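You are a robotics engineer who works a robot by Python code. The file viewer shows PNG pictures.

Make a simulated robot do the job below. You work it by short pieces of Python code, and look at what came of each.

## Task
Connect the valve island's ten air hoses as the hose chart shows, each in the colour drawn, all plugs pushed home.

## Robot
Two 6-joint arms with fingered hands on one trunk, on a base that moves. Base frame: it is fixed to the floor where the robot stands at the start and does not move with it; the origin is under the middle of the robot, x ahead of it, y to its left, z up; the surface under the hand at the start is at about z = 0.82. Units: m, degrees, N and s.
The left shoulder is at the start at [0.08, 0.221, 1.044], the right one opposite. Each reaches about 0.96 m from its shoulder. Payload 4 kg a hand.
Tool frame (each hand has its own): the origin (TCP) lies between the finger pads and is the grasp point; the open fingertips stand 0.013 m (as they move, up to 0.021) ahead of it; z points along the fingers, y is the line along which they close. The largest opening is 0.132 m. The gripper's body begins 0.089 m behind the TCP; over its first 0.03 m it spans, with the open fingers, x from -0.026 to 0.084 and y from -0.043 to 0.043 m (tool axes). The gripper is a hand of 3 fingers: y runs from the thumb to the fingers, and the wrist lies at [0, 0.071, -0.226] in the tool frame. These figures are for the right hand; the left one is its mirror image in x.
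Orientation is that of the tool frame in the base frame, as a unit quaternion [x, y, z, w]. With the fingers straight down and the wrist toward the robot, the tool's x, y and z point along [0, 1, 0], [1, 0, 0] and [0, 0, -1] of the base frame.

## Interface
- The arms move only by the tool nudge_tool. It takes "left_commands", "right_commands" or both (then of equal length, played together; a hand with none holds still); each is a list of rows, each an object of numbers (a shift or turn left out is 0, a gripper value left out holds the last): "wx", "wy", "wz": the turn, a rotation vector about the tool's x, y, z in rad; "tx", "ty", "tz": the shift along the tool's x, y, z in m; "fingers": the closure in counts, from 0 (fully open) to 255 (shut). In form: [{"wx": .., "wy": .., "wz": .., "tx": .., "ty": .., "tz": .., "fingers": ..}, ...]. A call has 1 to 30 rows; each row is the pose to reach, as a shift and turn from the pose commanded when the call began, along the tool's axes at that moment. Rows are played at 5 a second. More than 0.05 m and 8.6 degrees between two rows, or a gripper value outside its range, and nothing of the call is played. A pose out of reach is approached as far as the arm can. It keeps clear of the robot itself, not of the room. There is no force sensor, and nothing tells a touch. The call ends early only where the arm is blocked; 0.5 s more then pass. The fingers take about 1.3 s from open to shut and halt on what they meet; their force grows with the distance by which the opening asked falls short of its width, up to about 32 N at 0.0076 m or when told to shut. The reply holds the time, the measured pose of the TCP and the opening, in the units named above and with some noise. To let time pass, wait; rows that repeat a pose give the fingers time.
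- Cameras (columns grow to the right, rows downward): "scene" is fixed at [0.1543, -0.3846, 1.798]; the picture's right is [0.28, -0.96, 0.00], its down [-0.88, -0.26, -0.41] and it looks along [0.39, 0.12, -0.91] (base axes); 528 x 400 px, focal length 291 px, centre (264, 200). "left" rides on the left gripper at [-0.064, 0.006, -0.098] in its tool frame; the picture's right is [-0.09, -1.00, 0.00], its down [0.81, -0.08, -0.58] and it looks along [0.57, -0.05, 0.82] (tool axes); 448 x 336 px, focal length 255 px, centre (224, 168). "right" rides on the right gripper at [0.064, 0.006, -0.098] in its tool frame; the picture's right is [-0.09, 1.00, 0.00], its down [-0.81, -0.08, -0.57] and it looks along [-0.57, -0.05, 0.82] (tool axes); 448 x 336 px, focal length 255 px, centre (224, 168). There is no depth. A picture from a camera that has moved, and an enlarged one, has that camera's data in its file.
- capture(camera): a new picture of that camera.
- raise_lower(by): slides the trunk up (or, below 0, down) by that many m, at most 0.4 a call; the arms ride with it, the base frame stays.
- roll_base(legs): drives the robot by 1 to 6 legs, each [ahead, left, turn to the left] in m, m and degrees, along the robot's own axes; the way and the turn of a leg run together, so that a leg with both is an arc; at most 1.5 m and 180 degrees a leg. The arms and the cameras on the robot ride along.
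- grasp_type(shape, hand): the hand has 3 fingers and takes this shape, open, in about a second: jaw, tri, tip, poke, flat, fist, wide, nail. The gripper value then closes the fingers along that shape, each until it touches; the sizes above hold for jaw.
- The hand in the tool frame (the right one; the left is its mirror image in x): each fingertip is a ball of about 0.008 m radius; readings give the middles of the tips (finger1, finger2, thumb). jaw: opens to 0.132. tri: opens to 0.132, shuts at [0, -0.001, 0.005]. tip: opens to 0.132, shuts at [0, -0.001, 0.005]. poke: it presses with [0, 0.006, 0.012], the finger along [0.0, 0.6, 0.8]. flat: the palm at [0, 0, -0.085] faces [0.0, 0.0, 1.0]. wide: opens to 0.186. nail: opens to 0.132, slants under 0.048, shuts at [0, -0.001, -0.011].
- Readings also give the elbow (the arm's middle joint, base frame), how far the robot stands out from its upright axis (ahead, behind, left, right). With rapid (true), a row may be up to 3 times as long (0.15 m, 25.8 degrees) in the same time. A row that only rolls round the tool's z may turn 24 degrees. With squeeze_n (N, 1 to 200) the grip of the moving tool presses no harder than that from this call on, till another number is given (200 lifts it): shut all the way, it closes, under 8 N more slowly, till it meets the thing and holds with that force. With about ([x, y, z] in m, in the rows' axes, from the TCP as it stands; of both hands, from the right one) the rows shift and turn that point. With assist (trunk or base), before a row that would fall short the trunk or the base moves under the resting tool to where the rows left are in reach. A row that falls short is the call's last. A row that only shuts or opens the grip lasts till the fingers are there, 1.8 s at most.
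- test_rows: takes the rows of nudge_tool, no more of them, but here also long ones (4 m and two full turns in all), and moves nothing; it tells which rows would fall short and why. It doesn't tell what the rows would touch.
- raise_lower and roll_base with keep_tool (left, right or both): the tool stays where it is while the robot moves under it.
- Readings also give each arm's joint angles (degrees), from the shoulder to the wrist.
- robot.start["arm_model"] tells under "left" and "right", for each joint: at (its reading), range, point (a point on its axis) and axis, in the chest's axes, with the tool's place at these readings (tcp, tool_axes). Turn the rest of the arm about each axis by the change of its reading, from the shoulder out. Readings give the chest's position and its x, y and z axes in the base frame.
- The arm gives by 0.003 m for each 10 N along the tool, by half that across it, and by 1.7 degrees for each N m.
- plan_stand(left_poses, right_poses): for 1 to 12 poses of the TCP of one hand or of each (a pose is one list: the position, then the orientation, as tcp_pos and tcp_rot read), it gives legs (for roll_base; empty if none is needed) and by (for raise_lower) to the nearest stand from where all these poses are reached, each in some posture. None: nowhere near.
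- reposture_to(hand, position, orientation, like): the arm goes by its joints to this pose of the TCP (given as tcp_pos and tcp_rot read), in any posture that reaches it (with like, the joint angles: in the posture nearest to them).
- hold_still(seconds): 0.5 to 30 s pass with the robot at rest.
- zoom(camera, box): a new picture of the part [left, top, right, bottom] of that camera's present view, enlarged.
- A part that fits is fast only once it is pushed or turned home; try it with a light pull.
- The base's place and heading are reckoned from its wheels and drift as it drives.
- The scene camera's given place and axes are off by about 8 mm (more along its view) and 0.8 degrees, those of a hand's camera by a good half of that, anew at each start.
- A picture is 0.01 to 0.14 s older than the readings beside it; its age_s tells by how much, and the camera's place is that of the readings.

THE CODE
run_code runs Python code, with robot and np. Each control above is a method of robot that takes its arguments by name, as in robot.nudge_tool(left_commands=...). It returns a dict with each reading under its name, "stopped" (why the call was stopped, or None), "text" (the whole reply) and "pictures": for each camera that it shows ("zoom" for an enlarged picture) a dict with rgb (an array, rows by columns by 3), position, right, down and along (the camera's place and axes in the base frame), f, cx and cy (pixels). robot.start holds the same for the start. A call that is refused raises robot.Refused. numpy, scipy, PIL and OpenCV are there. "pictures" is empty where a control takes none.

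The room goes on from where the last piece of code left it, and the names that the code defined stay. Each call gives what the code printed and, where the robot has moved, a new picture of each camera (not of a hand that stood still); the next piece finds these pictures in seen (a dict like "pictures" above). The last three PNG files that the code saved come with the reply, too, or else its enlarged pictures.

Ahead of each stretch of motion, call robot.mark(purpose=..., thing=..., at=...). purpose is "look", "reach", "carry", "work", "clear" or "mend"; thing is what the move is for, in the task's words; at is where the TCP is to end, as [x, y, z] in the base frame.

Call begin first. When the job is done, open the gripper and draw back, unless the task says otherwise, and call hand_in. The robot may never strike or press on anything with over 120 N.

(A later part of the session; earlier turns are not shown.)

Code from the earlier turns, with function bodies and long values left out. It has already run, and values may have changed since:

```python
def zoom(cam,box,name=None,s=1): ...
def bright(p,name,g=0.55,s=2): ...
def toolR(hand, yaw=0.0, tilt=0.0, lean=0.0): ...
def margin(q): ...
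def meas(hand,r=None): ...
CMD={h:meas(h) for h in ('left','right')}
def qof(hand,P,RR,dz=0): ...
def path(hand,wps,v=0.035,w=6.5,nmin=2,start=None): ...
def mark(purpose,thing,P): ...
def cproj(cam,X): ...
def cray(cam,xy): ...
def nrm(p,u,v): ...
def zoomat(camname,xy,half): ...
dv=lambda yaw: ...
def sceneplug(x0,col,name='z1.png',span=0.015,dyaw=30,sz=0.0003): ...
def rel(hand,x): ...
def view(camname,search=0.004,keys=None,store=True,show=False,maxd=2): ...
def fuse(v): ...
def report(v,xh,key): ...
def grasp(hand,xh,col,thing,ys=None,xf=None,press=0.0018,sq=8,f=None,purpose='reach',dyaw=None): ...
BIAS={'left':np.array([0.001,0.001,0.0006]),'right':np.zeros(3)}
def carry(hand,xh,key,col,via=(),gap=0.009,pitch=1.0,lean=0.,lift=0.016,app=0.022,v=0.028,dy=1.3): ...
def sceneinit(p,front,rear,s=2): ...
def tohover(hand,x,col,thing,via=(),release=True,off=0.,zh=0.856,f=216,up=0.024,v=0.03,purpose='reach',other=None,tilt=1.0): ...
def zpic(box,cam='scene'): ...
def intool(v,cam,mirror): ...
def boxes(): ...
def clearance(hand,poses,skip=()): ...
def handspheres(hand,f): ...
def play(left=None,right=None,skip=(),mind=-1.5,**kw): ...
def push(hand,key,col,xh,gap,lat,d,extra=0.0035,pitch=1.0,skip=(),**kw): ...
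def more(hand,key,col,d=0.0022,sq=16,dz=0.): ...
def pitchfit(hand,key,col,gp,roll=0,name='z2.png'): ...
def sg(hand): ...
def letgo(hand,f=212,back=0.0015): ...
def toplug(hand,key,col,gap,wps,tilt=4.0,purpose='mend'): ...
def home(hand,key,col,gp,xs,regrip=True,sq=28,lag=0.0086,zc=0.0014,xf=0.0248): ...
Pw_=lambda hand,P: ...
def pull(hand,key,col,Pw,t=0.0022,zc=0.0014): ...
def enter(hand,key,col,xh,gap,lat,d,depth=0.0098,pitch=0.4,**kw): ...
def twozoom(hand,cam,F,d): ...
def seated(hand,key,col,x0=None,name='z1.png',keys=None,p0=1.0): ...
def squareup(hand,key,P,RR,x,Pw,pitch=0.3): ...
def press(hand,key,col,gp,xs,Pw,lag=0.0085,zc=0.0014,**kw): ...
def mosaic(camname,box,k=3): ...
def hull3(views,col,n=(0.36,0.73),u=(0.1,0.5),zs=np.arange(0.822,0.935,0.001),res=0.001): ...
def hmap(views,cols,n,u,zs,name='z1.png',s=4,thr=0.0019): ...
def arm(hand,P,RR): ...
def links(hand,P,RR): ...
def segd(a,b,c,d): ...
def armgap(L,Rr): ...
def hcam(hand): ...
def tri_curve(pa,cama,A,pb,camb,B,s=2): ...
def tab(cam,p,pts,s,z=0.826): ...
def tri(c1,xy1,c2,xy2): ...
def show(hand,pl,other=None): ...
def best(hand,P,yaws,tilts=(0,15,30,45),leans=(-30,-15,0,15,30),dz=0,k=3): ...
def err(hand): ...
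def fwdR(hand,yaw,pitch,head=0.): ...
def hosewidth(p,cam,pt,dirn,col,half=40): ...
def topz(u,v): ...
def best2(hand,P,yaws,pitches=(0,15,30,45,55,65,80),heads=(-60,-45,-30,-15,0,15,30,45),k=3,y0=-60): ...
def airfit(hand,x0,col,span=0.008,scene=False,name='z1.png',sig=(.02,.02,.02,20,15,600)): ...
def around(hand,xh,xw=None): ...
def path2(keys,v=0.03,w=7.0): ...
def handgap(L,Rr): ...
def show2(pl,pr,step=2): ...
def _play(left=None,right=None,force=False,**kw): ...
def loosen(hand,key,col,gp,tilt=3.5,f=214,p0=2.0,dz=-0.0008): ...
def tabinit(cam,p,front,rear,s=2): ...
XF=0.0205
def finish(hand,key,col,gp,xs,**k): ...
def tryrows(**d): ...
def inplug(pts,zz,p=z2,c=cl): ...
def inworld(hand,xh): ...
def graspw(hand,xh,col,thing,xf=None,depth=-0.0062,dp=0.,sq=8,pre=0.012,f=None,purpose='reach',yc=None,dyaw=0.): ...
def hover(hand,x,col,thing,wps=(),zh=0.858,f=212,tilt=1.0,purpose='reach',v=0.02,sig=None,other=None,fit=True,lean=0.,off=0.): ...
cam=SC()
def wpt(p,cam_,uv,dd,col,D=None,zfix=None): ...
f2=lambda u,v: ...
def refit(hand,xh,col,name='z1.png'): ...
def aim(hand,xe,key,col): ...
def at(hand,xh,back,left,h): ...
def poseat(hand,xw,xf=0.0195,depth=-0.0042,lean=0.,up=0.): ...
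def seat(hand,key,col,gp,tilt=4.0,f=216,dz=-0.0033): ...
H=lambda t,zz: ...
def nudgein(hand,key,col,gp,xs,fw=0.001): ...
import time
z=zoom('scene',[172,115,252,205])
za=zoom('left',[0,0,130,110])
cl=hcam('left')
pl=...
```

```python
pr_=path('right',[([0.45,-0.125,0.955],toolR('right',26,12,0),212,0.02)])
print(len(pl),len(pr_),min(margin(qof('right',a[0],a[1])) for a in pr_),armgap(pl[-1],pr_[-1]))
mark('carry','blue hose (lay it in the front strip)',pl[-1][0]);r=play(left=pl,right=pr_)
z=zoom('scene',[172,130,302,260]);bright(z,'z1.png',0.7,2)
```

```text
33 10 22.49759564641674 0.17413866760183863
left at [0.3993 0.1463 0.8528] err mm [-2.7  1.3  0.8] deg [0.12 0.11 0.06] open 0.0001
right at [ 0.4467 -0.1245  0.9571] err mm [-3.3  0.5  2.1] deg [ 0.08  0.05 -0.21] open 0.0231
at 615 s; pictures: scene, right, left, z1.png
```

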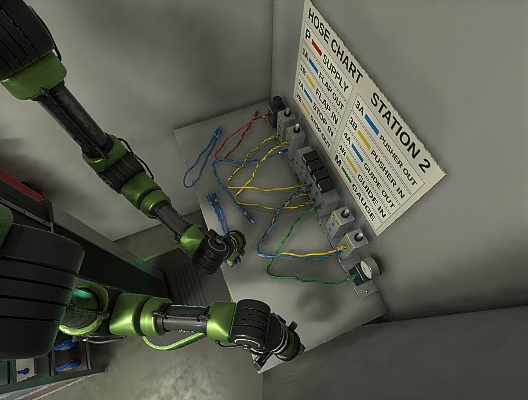

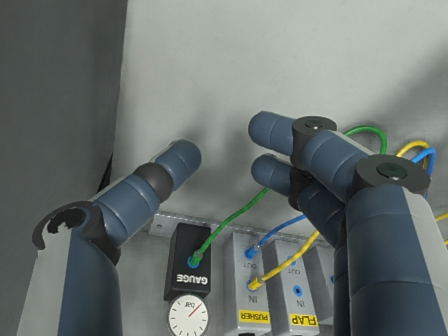

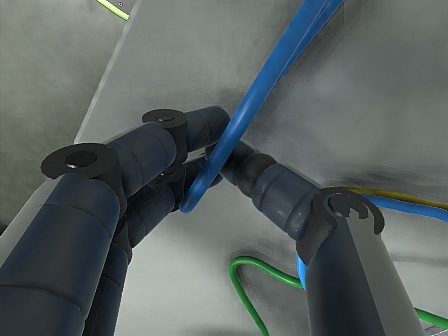

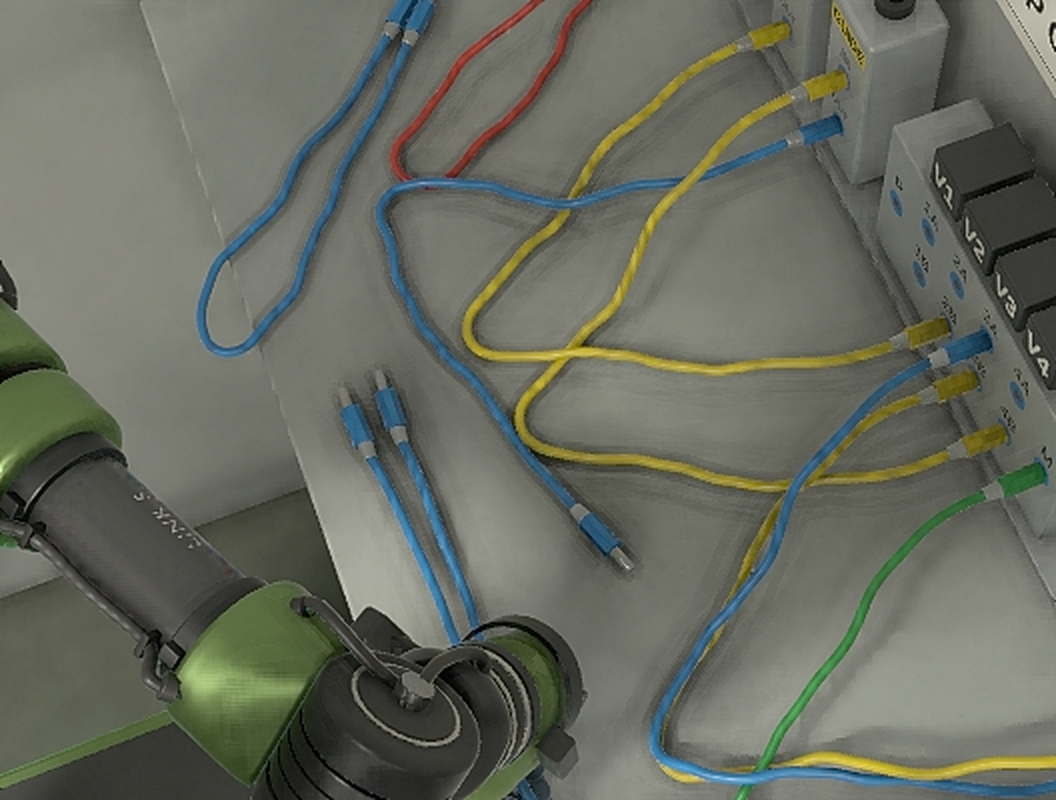

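```python
P0,R0=CMD['left'];P1=np.array([0.391,0.143,0.842]);R1=toolR('left',-70,0)
mark('clear','blue hose',P1+[0,0,0.04])
play(left=path('left',[(P1,R1,255,0.007)])+[(P1,R1,180),(P1,R1,180)])
xb=sceneinit(z,(612,551),(586,519));xb=sceneplug(xb,'blue',span=0.006,dyaw=10)
xh=hover('left',xb,'blue','blue hose plug for 4A',[(P1+[0,0,0.04],R1,180,0.014),([0.45,0.23,0.885],R1,205,0.025)],zh=0.858,sig=[.02,.02,.002,20,2,600]);print(inworld('left',xh))
z=zoom('scene',[192,170,302,280]);bright(z,'z2.png',0.7,2)
```

```text
left at [0.3909 0.1446 0.8418] err mm [-0.1  1.6 -0.2] deg [-0.04 -0.23 -0.28] open 0.0392
plug [0.4948 0.2556 0.8287] yaw -71.5 pitch 0.0 roll -1 n [49, 25, 0] med res 0.22 score 0.83
left at [0.4855 0.2754 0.8575] err mm [-1.8  1.4  0.1] deg [-0.24  0.18  0.07] open 0.0231
plug [ 0.0204  0.0035 -0.0296] yaw -0.6 pitch -0.9 roll -15 n [132, 46, 24] med res 0.22 score 0.67
[  0.4954   0.2566   0.8283 -72.0354   0.252  -14.9148]
at 620 s; pictures: scene, left, z1.png, z2.png
```

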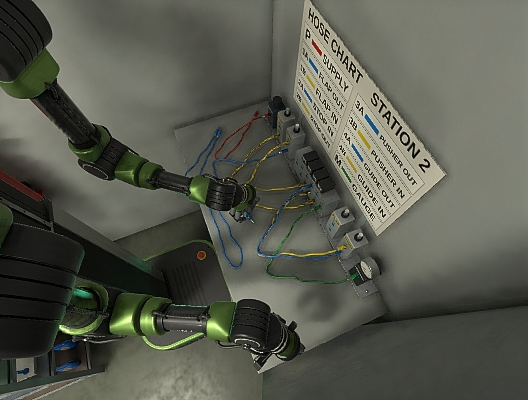

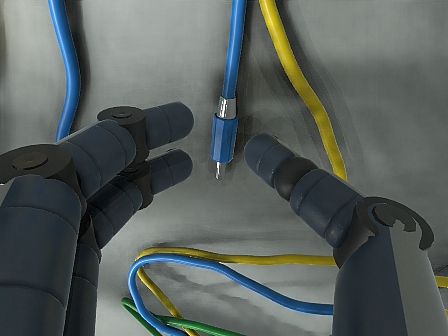

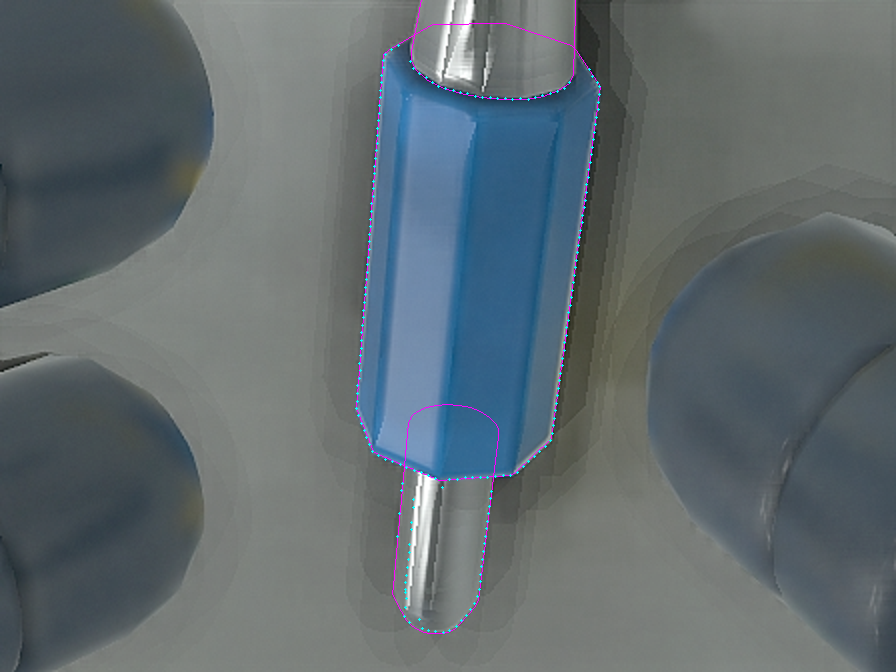

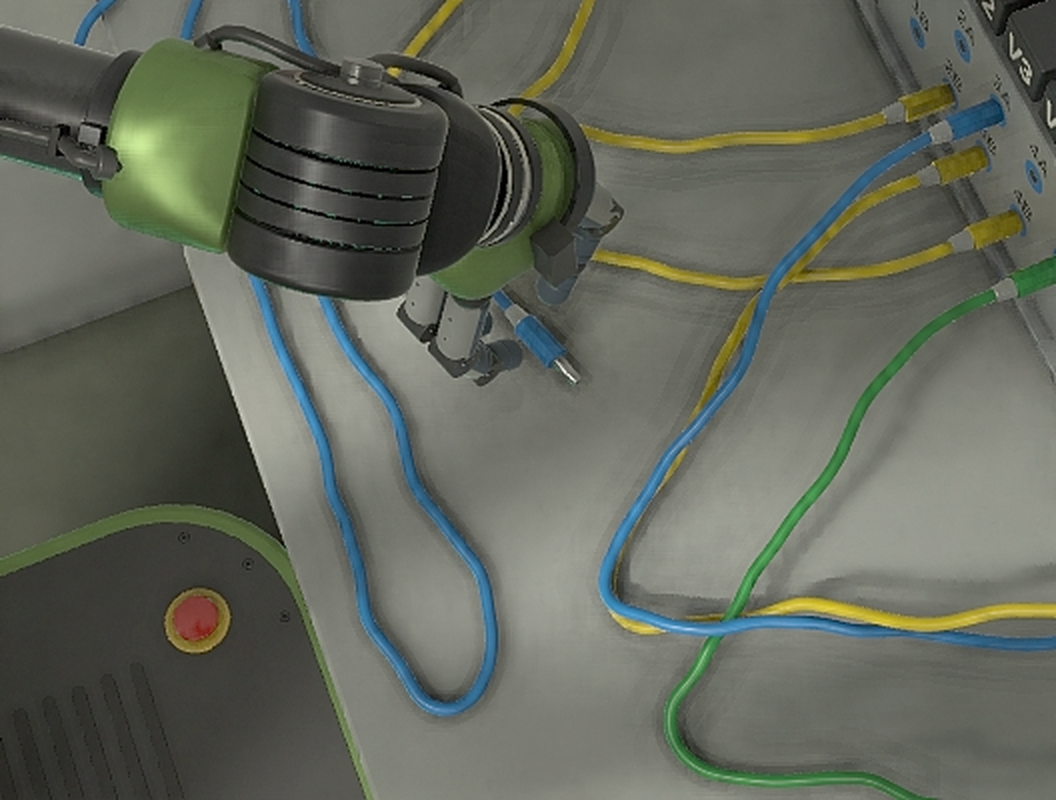

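```python
BIAS['left']=np.array([-0.001,0.0012,0.0005])
xh=grasp('left',xh,'blue','blue hose plug for 4A',press=0.0018,xf=0.021,dyaw=-2.0);xh=refit('left',xh,'blue')
```

```text
left at [0.489  0.2745 0.8346] err mm [-1.6 -0.8  1.8] deg [-0.03  0.01 -0.03] open 0.007
[[-0.0115, 0.0094, 0.0049], [0.012, 0.0104, 0.0059], [-0.001, -0.015, 0.0043]]
plug [ 0.0195  0.0028 -0.007 ] yaw 3.2 pitch -1.2 roll -3 n [90, 40, 17] med res 0.65 score 0.64
plug [ 0.0198  0.0028 -0.0074] yaw 3.3 pitch -1.0 roll -4 n [90, 40, 23] med res 0.58 score None
at 623 s; pictures: scene, left, z1.png
```

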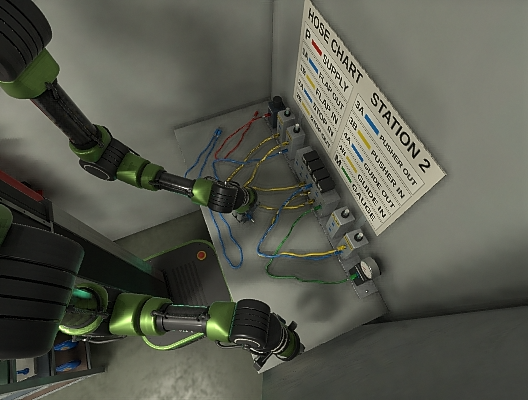

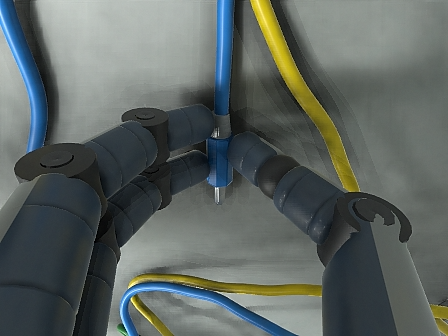

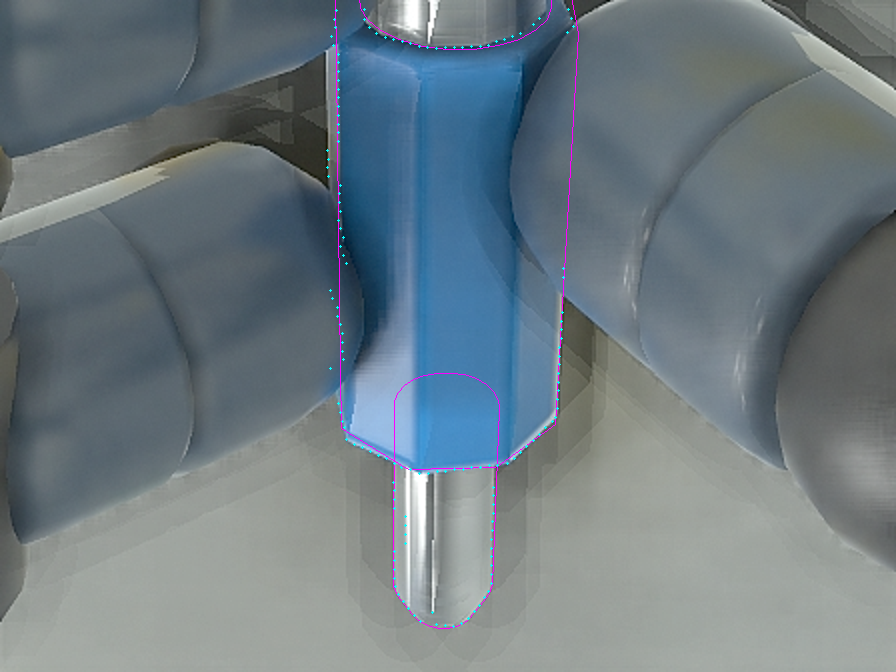

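```python
xh[0]=0.0193;xh[2]=-0.0068
via=[([0.50,0.282,0.885],toolR('left',-68,10)),([0.55,0.272,0.935],toolR('left',-58,15)),([0.615,0.245,0.952],toolR('left',-42,13)),([0.65,0.224,0.938],toolR('left',-20,8))]
xh,gap,lat,d=carry('left',xh,'4A','blue',via=via,dy=0.0,v=0.016,app=0.014,lift=0.012,pitch=2.0)
z=zoom('scene',[190,130,335,275]);bright(z,'z2.png',0.7,2)
```

```text
left near: {'plug 3A': 5.4}
left at [0.6794 0.2179 0.9209] err mm [-1.8 -0.6  0.6] deg [ 0.19  0.06 -0.1 ] open 0.0001
[[-0.0115, 0.0031, 0.0053], [0.0121, 0.0024, 0.0053], [0.0001, -0.0055, 0.0034]]
plug [ 0.0204 -0.0004 -0.0066] yaw -2.2 pitch -0.6 roll 7 n [3, 17, 0] med res 0.95 score None
left {'1A': [0.48, 0.05, 8.436, 116], '1B': [0.41, 0.21, 8.423, 107], '4A': [0.83, -0.16, 8.523, 118]}
4A tip gap 9.6 mm, off u -6.29 z 1.19, yaw -5.7 pitch 2.4; body gap 25.2 | hand-cmd [-2.4 -0.2  0.8]
at 639 s; pictures: scene, left, z1.png, z2.png
```

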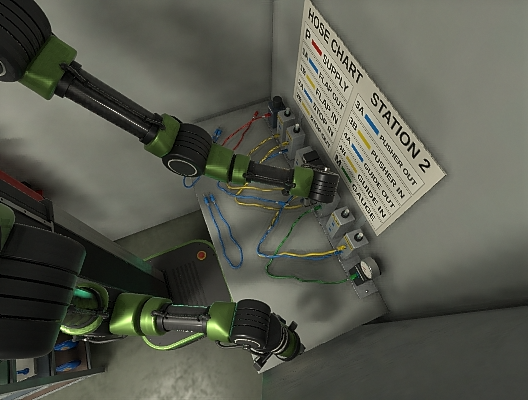

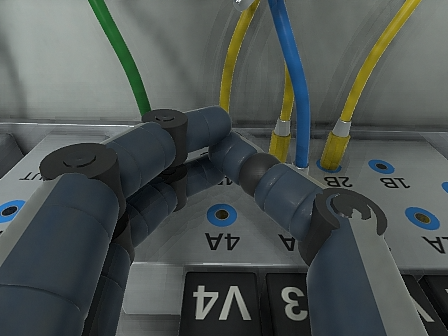

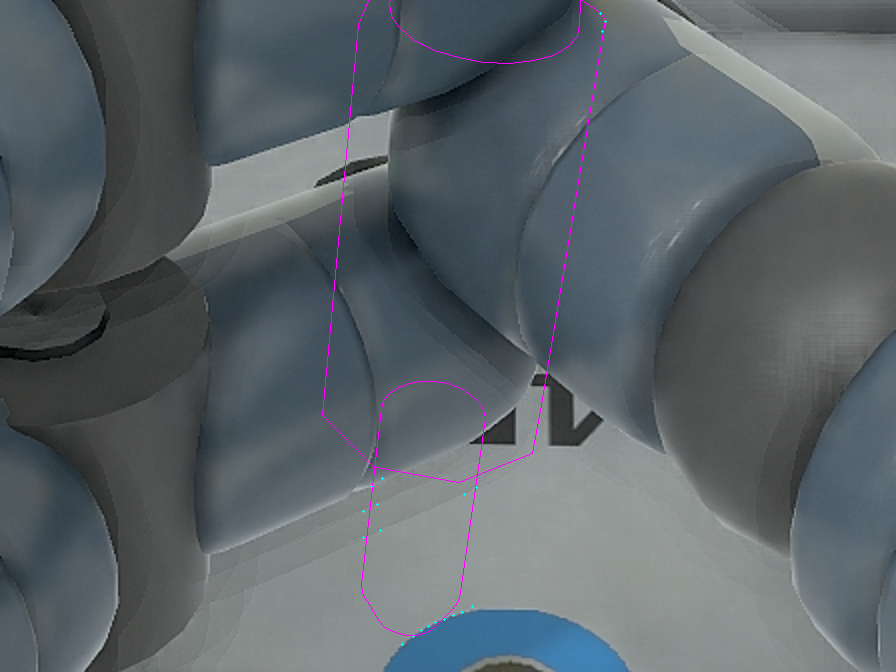

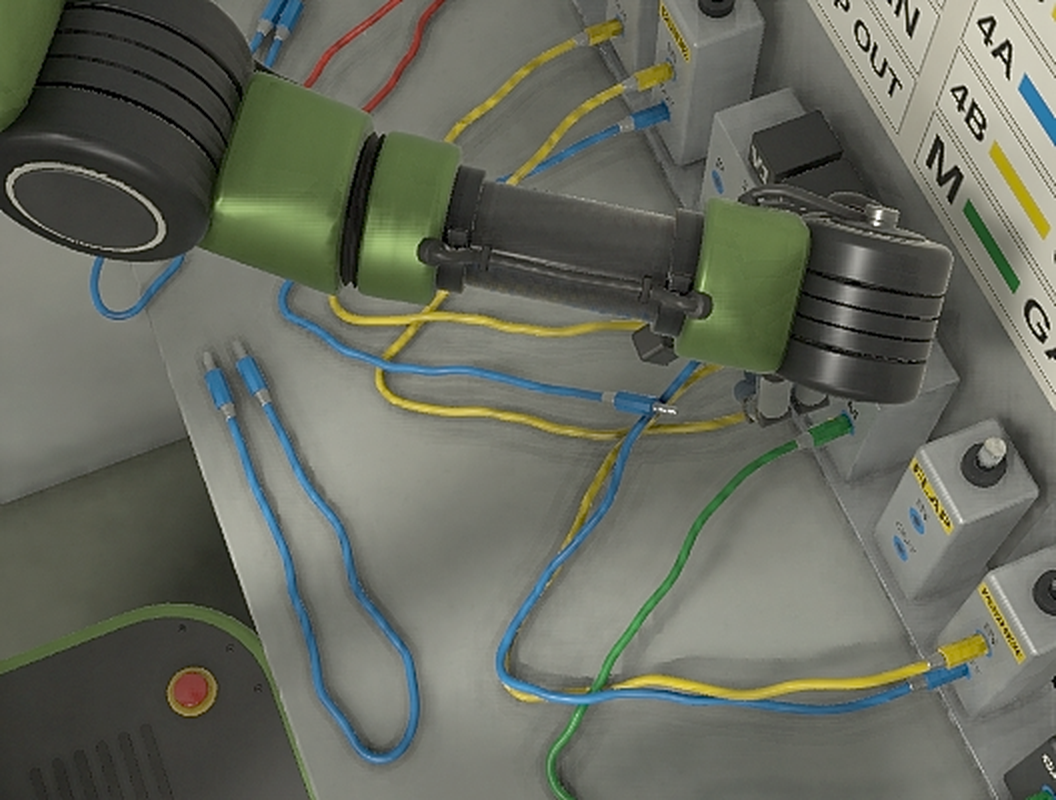

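```python
zs=zoomat('scene',cproj(cam,np.array([0.60,0.24,0.885])),0.01);bright(zs,'z3.png',0.7,2)
za=zoom('left',[200,0,312,84]);bright(za,'z2.png',0.7,2);cl=hcam('left')
print(tri(cam,nrm(z,675/2,410/2),cl,nrm(seen['left'],242,6)))
```

```text
(array([0.6266, 0.2285, 0.9008]), np.float64(0.0005069315962877665))
at 643 s; pictures: z3.png, z2.png
```

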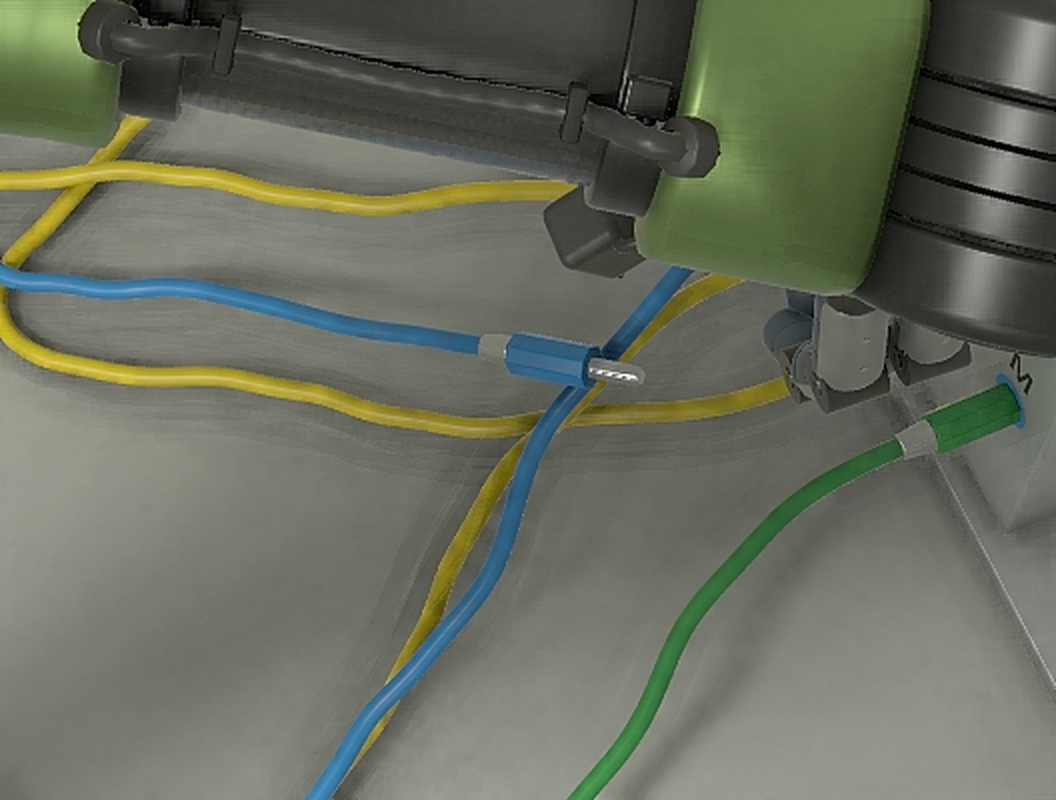

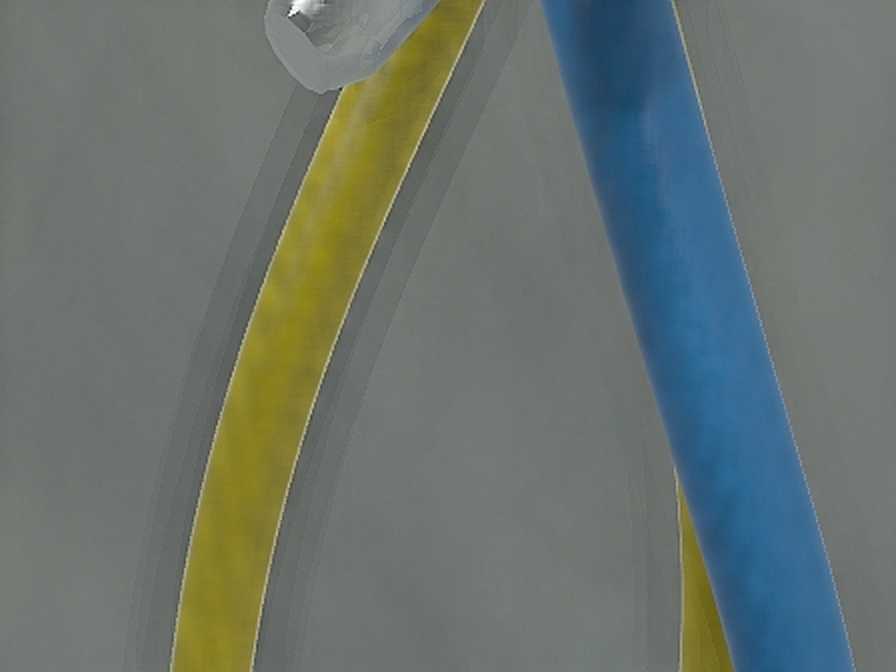

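```python
tip=np.array([0.6266,0.2285,0.9008]);o,dd=cray(cam,nrm(zs,481/2,345/2))
ts=np.linspace(0.9,1.1,2000);X=o+ts[:,None]*dd;e=np.abs(np.linalg.norm(X-tip,axis=1)-0.0517);i=[j for j in range(1,1999) if e[j]<e[j-1] and e[j]<=e[j+1]];print(X[i])
Xr=X[i[-1]];d=(tip-Xr)/np.linalg.norm(tip-Xr);xw=np.r_[tip-d*0.0157,np.degrees(np.arctan2(d[1],d[0])),np.degrees(np.arcsin(d[2])),0];print(xw)
for l in (0,10,-10): print(l,(toolR('left',xw[3],20,l)@[0,1,0]).round(2))
```

```text
[[0.584  0.2438 0.9258]
 [0.5943 0.2629 0.8796]]
[  0.6168   0.2389   0.8944 -46.7929  24.2156   0.    ]
0 [-0.73 -0.68  0.  ]
10 [-0.72 -0.67 -0.17]
-10 [-0.72 -0.67  0.17]
at 643 s; pictures: none, as the robot has not moved
```

```python
P1,R1=poseat('left',xw,xf=0.022,lean=-6,up=0.027);P1=P1-BIAS['left'];print(P1,margin(qof('left',P1,R1)))
pl=path('left',[([0.655,0.222,0.942],toolR('left',-15,10,-2),225,0.02),([0.61,0.245,0.935],toolR('left',-40,21,-5),212,0.02),(P1,R1,212,0.012)])
mark('mend','blue hose plug for 4A',P1);r=play(left=pl)
xh=airfit('left',rel('left',xw),'blue',span=0.007,sig=(.005,.005,.004,8,6,600));print(inworld('left',xh))
```

```text
[0.5963 0.2626 0.9133] 47.249254478249824
left near: {'plug 3A': 8.4}
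left at [0.5947 0.2625 0.914 ] err mm [-1.5 -0.1  0.7] deg [ 0.06 -0.12 -0.11] open 0.0214
plug [ 0.026   0.0001 -0.029 ] yaw -3.0 pitch 0.2 roll -0 n [107, 45, 25] med res 0.23 score None
[  0.6179   0.2355   0.8983 -47.4943  24.6326  -0.4291]
at 646 s; pictures: scene, left, z1.png
```

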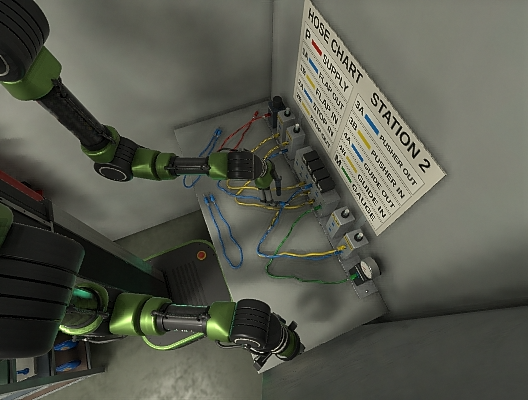

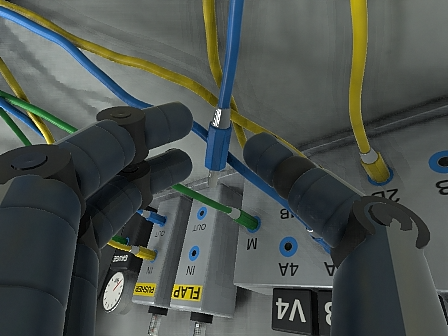

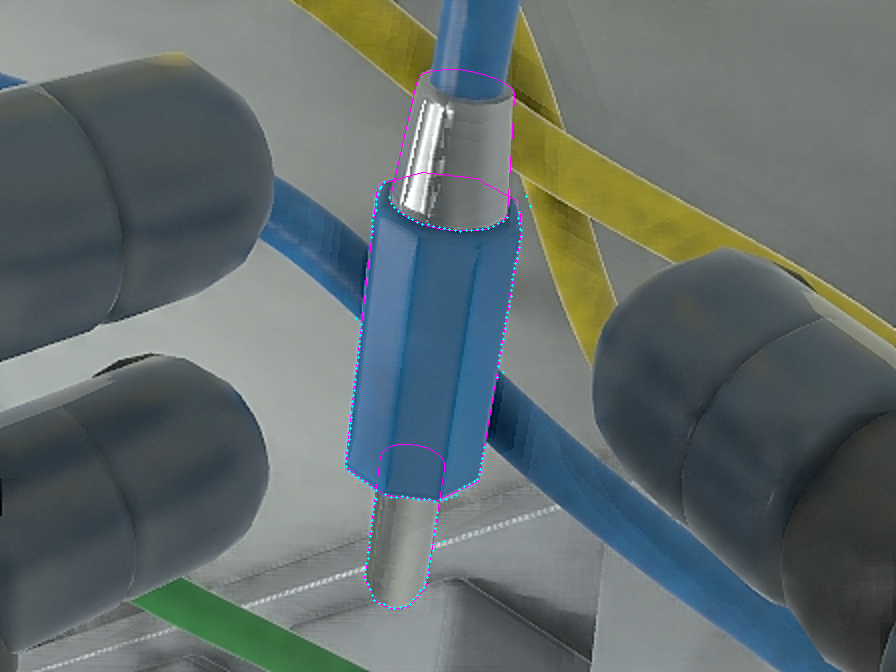

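```python
xh=graspw('left',xh,'blue','blue hose plug for 4A',xf=0.0215,depth=-0.0036,sq=12,purpose='mend',dyaw=2.0)
xh=refit('left',xh,'blue')
```

```text
left at [0.6039 0.2525 0.8929] err mm [-1.6  1.2  1.1] deg [ 0.07  0.04 -0.18] open 0.0051
[[-0.0119, 0.01, 0.0054], [0.0123, 0.0118, 0.0059], [0.0007, -0.0136, 0.0038]]
plug [ 0.0224  0.0019 -0.0041] yaw 3.1 pitch 1.4 roll -5 n [104, 35, 23] med res 0.45 score 0.83
plug [ 0.0217  0.0018 -0.0035] yaw 3.1 pitch 0.3 roll -5 n [98, 40, 21] med res 0.38 score None
at 648 s; pictures: scene, left, z1.png
```

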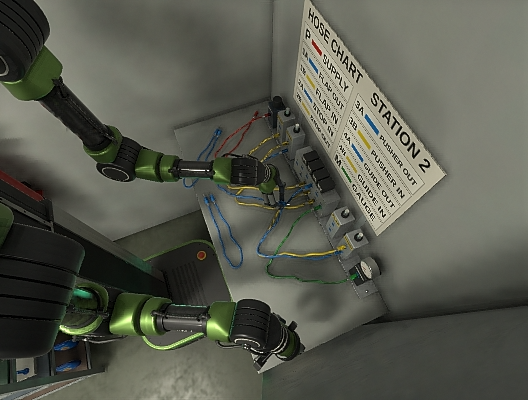

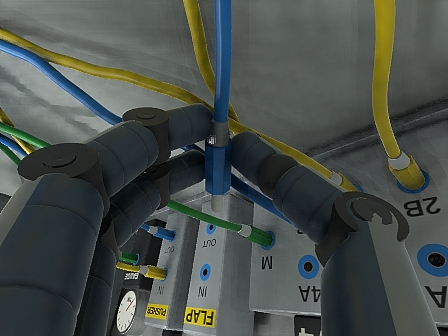

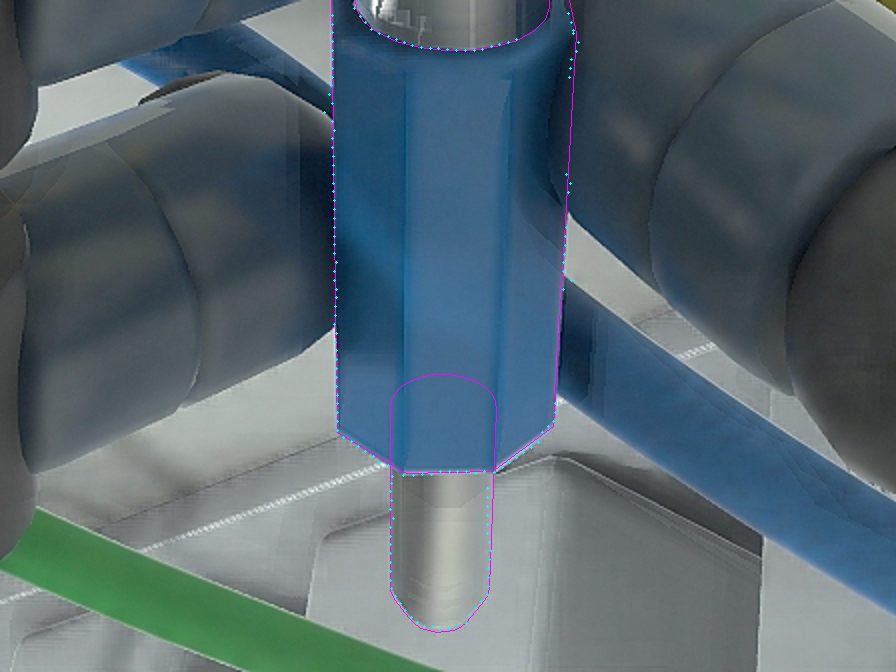

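```python
via=[([0.612,0.247,0.922],toolR('left',-44,20,-5)),([0.645,0.225,0.932],toolR('left',-22,10,-2))]
xh,gap,lat,d=carry('left',xh,'4A','blue',via=via,dy=0.0,v=0.014,app=0.014,lift=0,pitch=1.5)
```

```text
left near: {'plug M': 13.9, 'plug 3A': 3.4}
left at [0.6768 0.2202 0.919 ] err mm [-2.3  0.7  1.4] deg [0.01 0.1  0.07] open 0.0048
[[-0.0119, 0.01, 0.0054], [0.0123, 0.0118, 0.0059], [0.0007, -0.0136, 0.0038]]
plug [ 0.0213  0.0015 -0.0029] yaw 2.6 pitch 0.5 roll -4 n [108, 40, 19] med res 0.25 score None
left {'1A': [2.41, 0.22, 8.507, 92], '1B': [2.37, 0.02, 8.492, 109], '4A': [1.88, 0.16, 8.575, 109]}
4A tip gap 10.8 mm, off u -1.02 z 2.25, yaw -0.5 pitch 1.6; body gap 26.5 | hand-cmd [-2.4  0.6  1.8]
at 651 s; pictures: scene, left, z1.png
```

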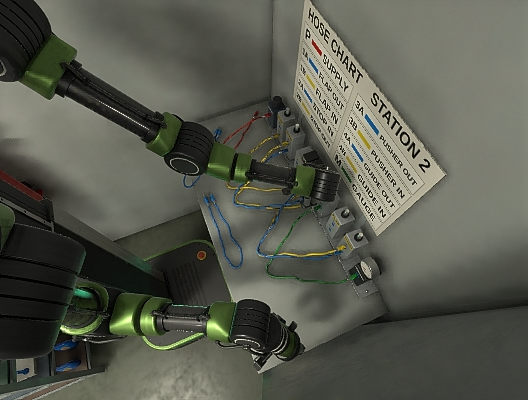

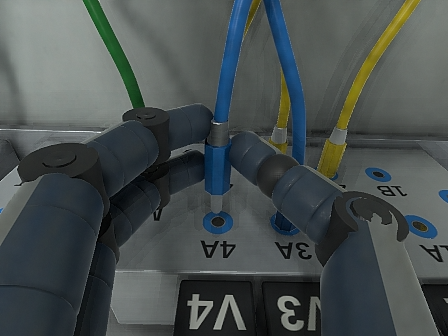

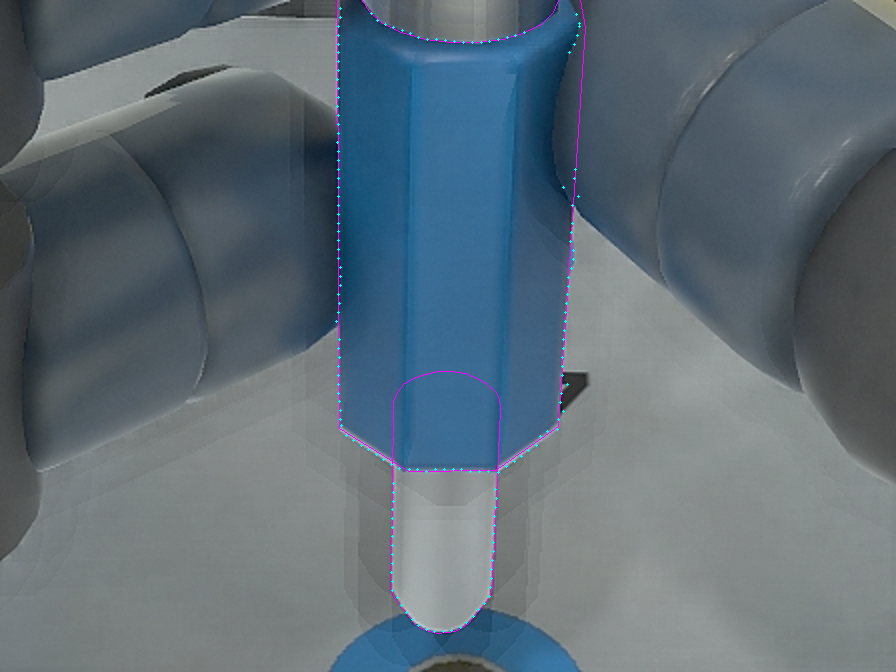

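```python
BIAS['left']=np.array([-0.0018,0.0008,0.001])
xq=xh.copy();xq[0]=0.0215;xq[2]=-0.0032
v=view('left',0.004);fuse(v);gap,lat,d=report(v,xq,'4A')
gp,xs,Pw=enter('left','4A','blue',xq,gap,lat,d,pitch=1.0)
if gp<0.0085: gp,xs,Pw=seat('left','4A','blue',gp,tilt=4.0,dz=-0.0033,f=220)
```

```text
4A tip gap 10.6 mm, off u -1.03 z 1.93, yaw -0.5 pitch 1.6; body gap 26.3 | hand-cmd [-2.3  0.6  1.8]
left near: {'island': 5.8, 'valves': 12.5, 'plug M': 13.1, 'plug 3A': 1.9}
left at [0.6974 0.2191 0.9165] err mm [-2.1 -0.8  0.4] deg [-0.12  0.09  0.09] open 0.0048
[[-0.0119, 0.01, 0.0054], [0.0123, 0.0118, 0.0059], [0.0007, -0.0136, 0.0038]]
4A body gap 6.6 mm off [-0.1 -0.3] yaw 1.3 pitch 4.1 nfer 19 ring (8.51, 68) | in hand [21.3  2.2 -2.1] [3.9 3.5] hand-socket [-28.   -1.    1.6] hand-cmd [-2.9 -0.2  0.6]
left near: {'island': 5.9, 'valves': 12.6, 'plug M': 11.5, 'plug 3A': -0.7}
left at [0.6933 0.2208 0.916 ] err mm [-1.3 -0.3  0.9] deg [-0.26  0.01 -0.17] open 0.0188
4A body gap 6.3 mm off [ 0.4 -0.4] yaw -1.3 pitch 4.4 nfer 24 ring (8.521, 68) | in hand [25.5  1.8 -3.5] [1.3 0.4] hand-socket [-32.    0.2   1.3] hand-cmd [-2.  -0.2  1.2]
at home: {'island': 4.7, 'valves': 10.7, 'plug 3A': 1.8}
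left near: {'island': -5.0, 'valves': 1.0, 'plug M': 12.7, 'plug 3A': -0.9}
left at [0.7008 0.2225 0.9179] err mm [-9.9  2.  -1.5] deg [ 0.13  0.82 -0.16] open 0.0094
[[-0.0121, 0.0081, 0.0049], [0.0126, 0.0113, 0.0047], [0.0002, -0.0127, 0.0027]]
4A body gap -0.7 mm off [0.2 0.1] yaw -1.6 pitch 0.5 nfer 21 ring (8.512, 68) | in hand [24.8  1.7 -4.2] [ 1.1 -2.7] hand-socket [-24.3  -0.    2.9] hand-cmd [-10.4   0.3  -1.4]
left near: {'island': -3.6, 'valves': 2.4, 'plug 3A': 2.4}
left at [0.6993 0.2205 0.9171] err mm [ 0.4 -0.1 -0.9] deg [-0.32 -0.14 -0.07] open 0.0094
4A body gap -0.7 mm off [0.1 0.1] yaw -1.1 pitch 0.5 nfer 20 ring (8.514, 68) | in hand [26.   1.9 -4.7] [ 1.5 -3.6] hand-socket [-25.6  -0.3   2.9] hand-cmd [ 0.1 -0.2  0. ]
DONE 4A
at 659 s; pictures: scene, left, z1.png, z2.png
```

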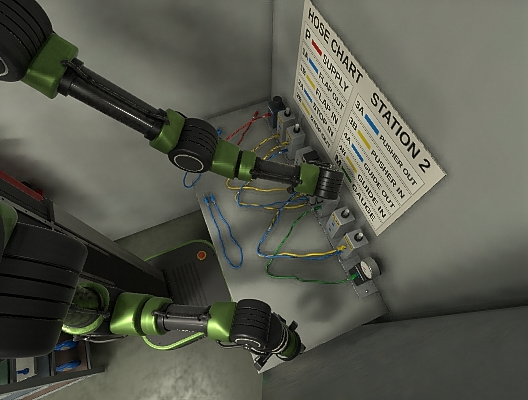

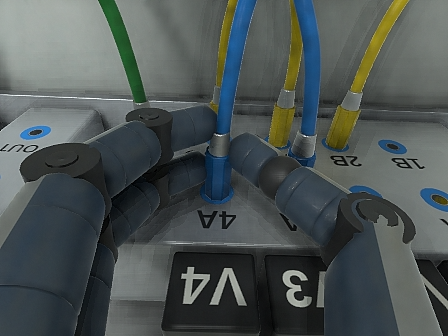

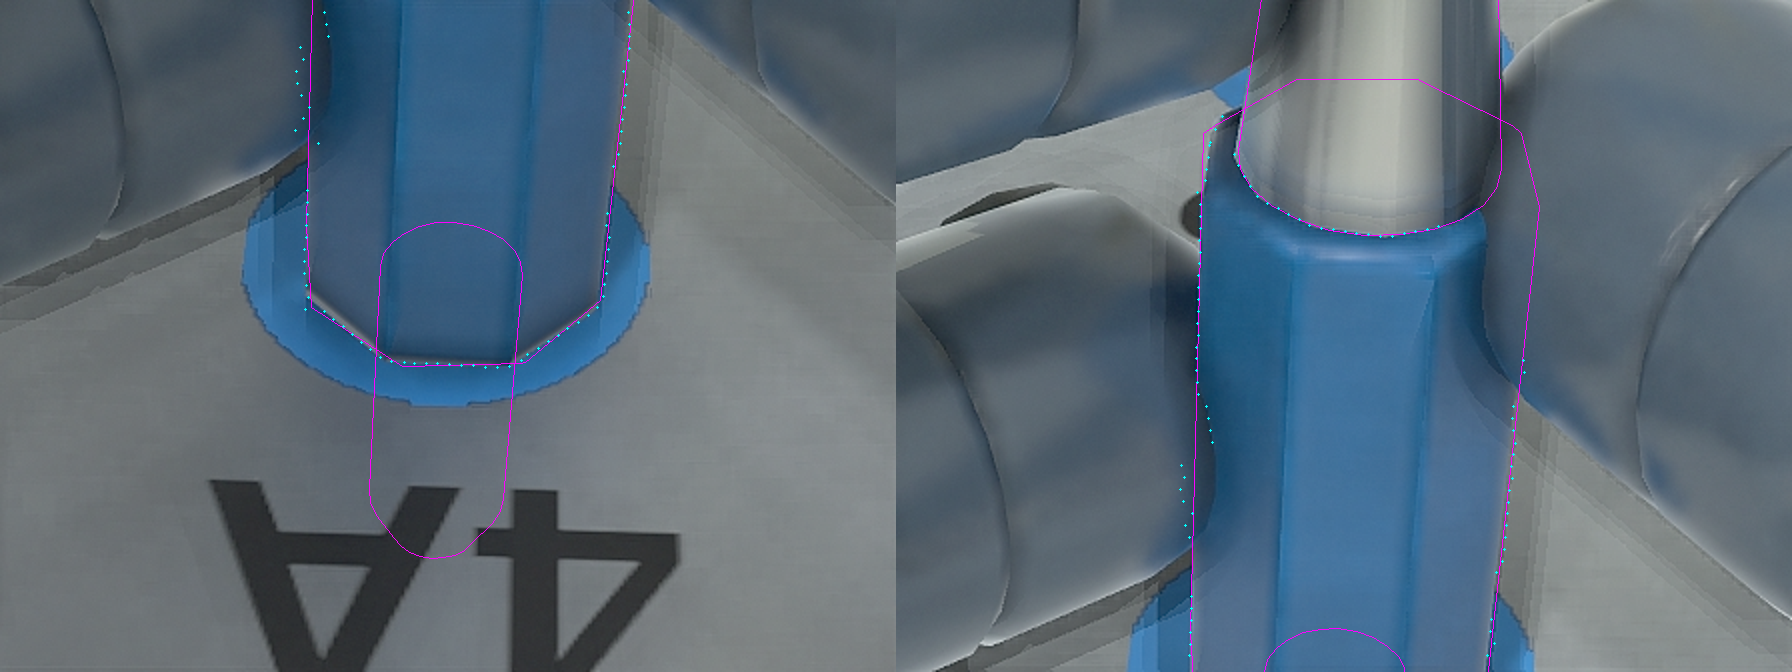

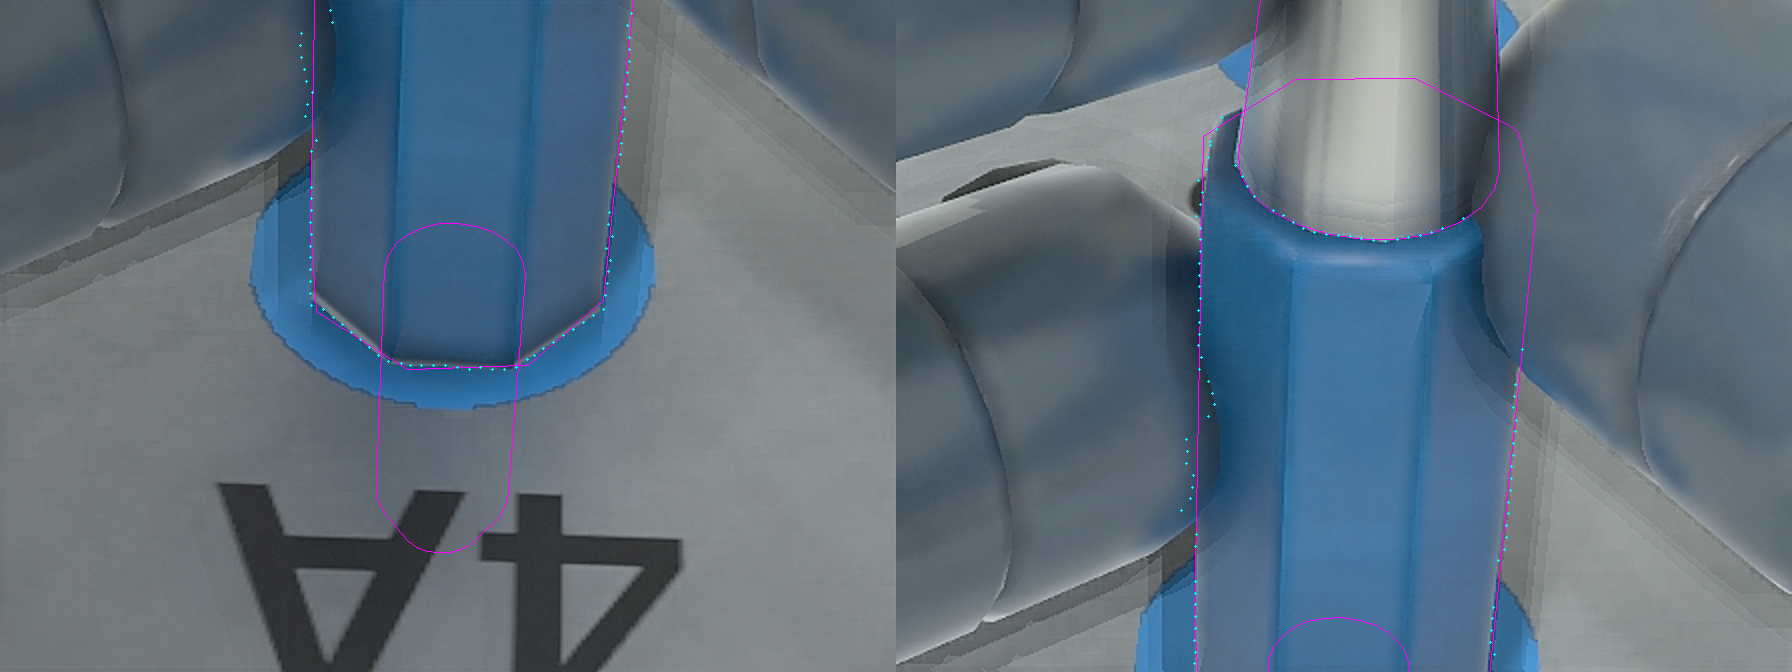

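```python
xa=sceneplug(sceneinit(z,(245,359),(260,390)),'blue',span=0.005,dyaw=10);xn=sceneplug(sceneinit(z,(213,370),(224,403)),'blue',span=0.005,dyaw=10,name='z2.png')
wps=letgo('left',f=221)
Pk=np.array([0.60,0.60,0.99])
pl=path('left',wps+[([0.665,0.25,0.975],toolR('left',0,8),221,0.03),([0.63,0.45,0.99],toolR('left',5,10),212,0.04),(Pk,toolR('left',15,12),212,0.035)])
g=xa[:3]-XF*dv(xa[3]);hov=np.r_[g[:2],0.858]-BIAS['right']
pr_=path('right',[([0.43,0.02,0.945],toolR('right',50,10),212,0.025),([0.41,0.27,0.90],toolR('right',85,4),215,0.025),(hov,toolR('right',xa[3],1),218,0.018)])
n=max(len(pl),len(pr_));print(len(pl),len(pr_));A_=pl+[pl[-1]]*(n-len(pl));B_=pr_+[pr_[-1]]*(n-len(pr_));show2(A_,B_,3);print(tryrows(left=A_,right=B_)[:100])
```

```text
plug [0.3941 0.4025 0.8287] yaw 94.9 pitch 0.0 roll 3 n [49, 22, 8] med res 0.55 score 0.91
plug [0.3718 0.4022 0.8287] yaw 90.8 pitch 0.0 roll -3 n [50, 22, 8] med res 0.52 score 0.92
left near: {'island': 5.4, 'valves': 11.4, 'plug M': 13.8, 'plug 3A': 0.8, 'plug 4A': 1.7}
left at [0.698  0.2195 0.9175] err mm [-2.5 -1.1 -0.5] deg [-0.16  0.06 -0.17] open 0.0194
15 25
[0.7  0.22 0.92] [-36. -98. -59.] 17 | [ 0.45 -0.12  0.95] [ -16.  -65. -137.] 22 | d 0.42 gap 0.35 hg 0.27 {}
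[0.68 0.24 0.97] [ -39. -109.  -65.] 6 | [ 0.44 -0.05  0.95] [ -18.  -64. -136.] 19 | d 0.37 gap 0.31 hg 0.23 {}
[0.65 0.33 0.99] [ -43. -113.  -74.] 2 | [0.43 0.02 0.94] [ -22.  -64. -131.] 18 | d 0.38 gap 0.31 hg 0.23 {}
[0.63 0.46 0.99] [ -43. -108.  -84.] 7 | [0.42 0.1  0.94] [ -28.  -68. -122.] 20 | d 0.42 gap 0.32 hg 0.27 {}
[0.61 0.56 0.99] [ -43. -104.  -88.] 11 | [0.42 0.17 0.92] [ -32.  -72. -117.] 26 | d 0.44 gap 0.30 hg 0.28 {}
[0.6  0.6  0.99] [ -42. -102.  -90.] 13 | [0.41 0.24 0.91] [ -33.  -73. -117.] 33 | d 0.41 gap 0.25 hg 0.26 {}
[0.6  0.6  0.99] [ -42. -102.  -90.] 13 | [0.41 0.3  0.89] [ -33.  -73. -117.] 41 | d 0.37 gap 0.20 hg 0.23 {}
[0.6  0.6  0.99] [ -42. -102.  -90.] 13 | [0.4  0.35 0.87] [ -35.  -72. -115.] 43 | d 0.34 gap 0.16 hg 0.21 {}
[0.6  0.6  0.99] [ -42. -102.  -90.] 13 | [0.4  0.38 0.86] [ -35.  -70. -114.] 43 | d 0.33 gap 0.13 hg 0.19 {}
[0.6  0.6  0.99] [ -42. -102.  -90.] 13 | [0.4  0.38 0.86] [ -35.  -70. -114.] 43 | d 0.33 gap 0.13 hg 0.19 {}
right hand would fall short: row 2, 3, 4, 5, 6, 7, 8, 9, 10, 11, 12, 13, 14, 15, 16, 17, 18, 19, 20,
at 660 s; pictures: scene, left, z1.png, z2.png
```

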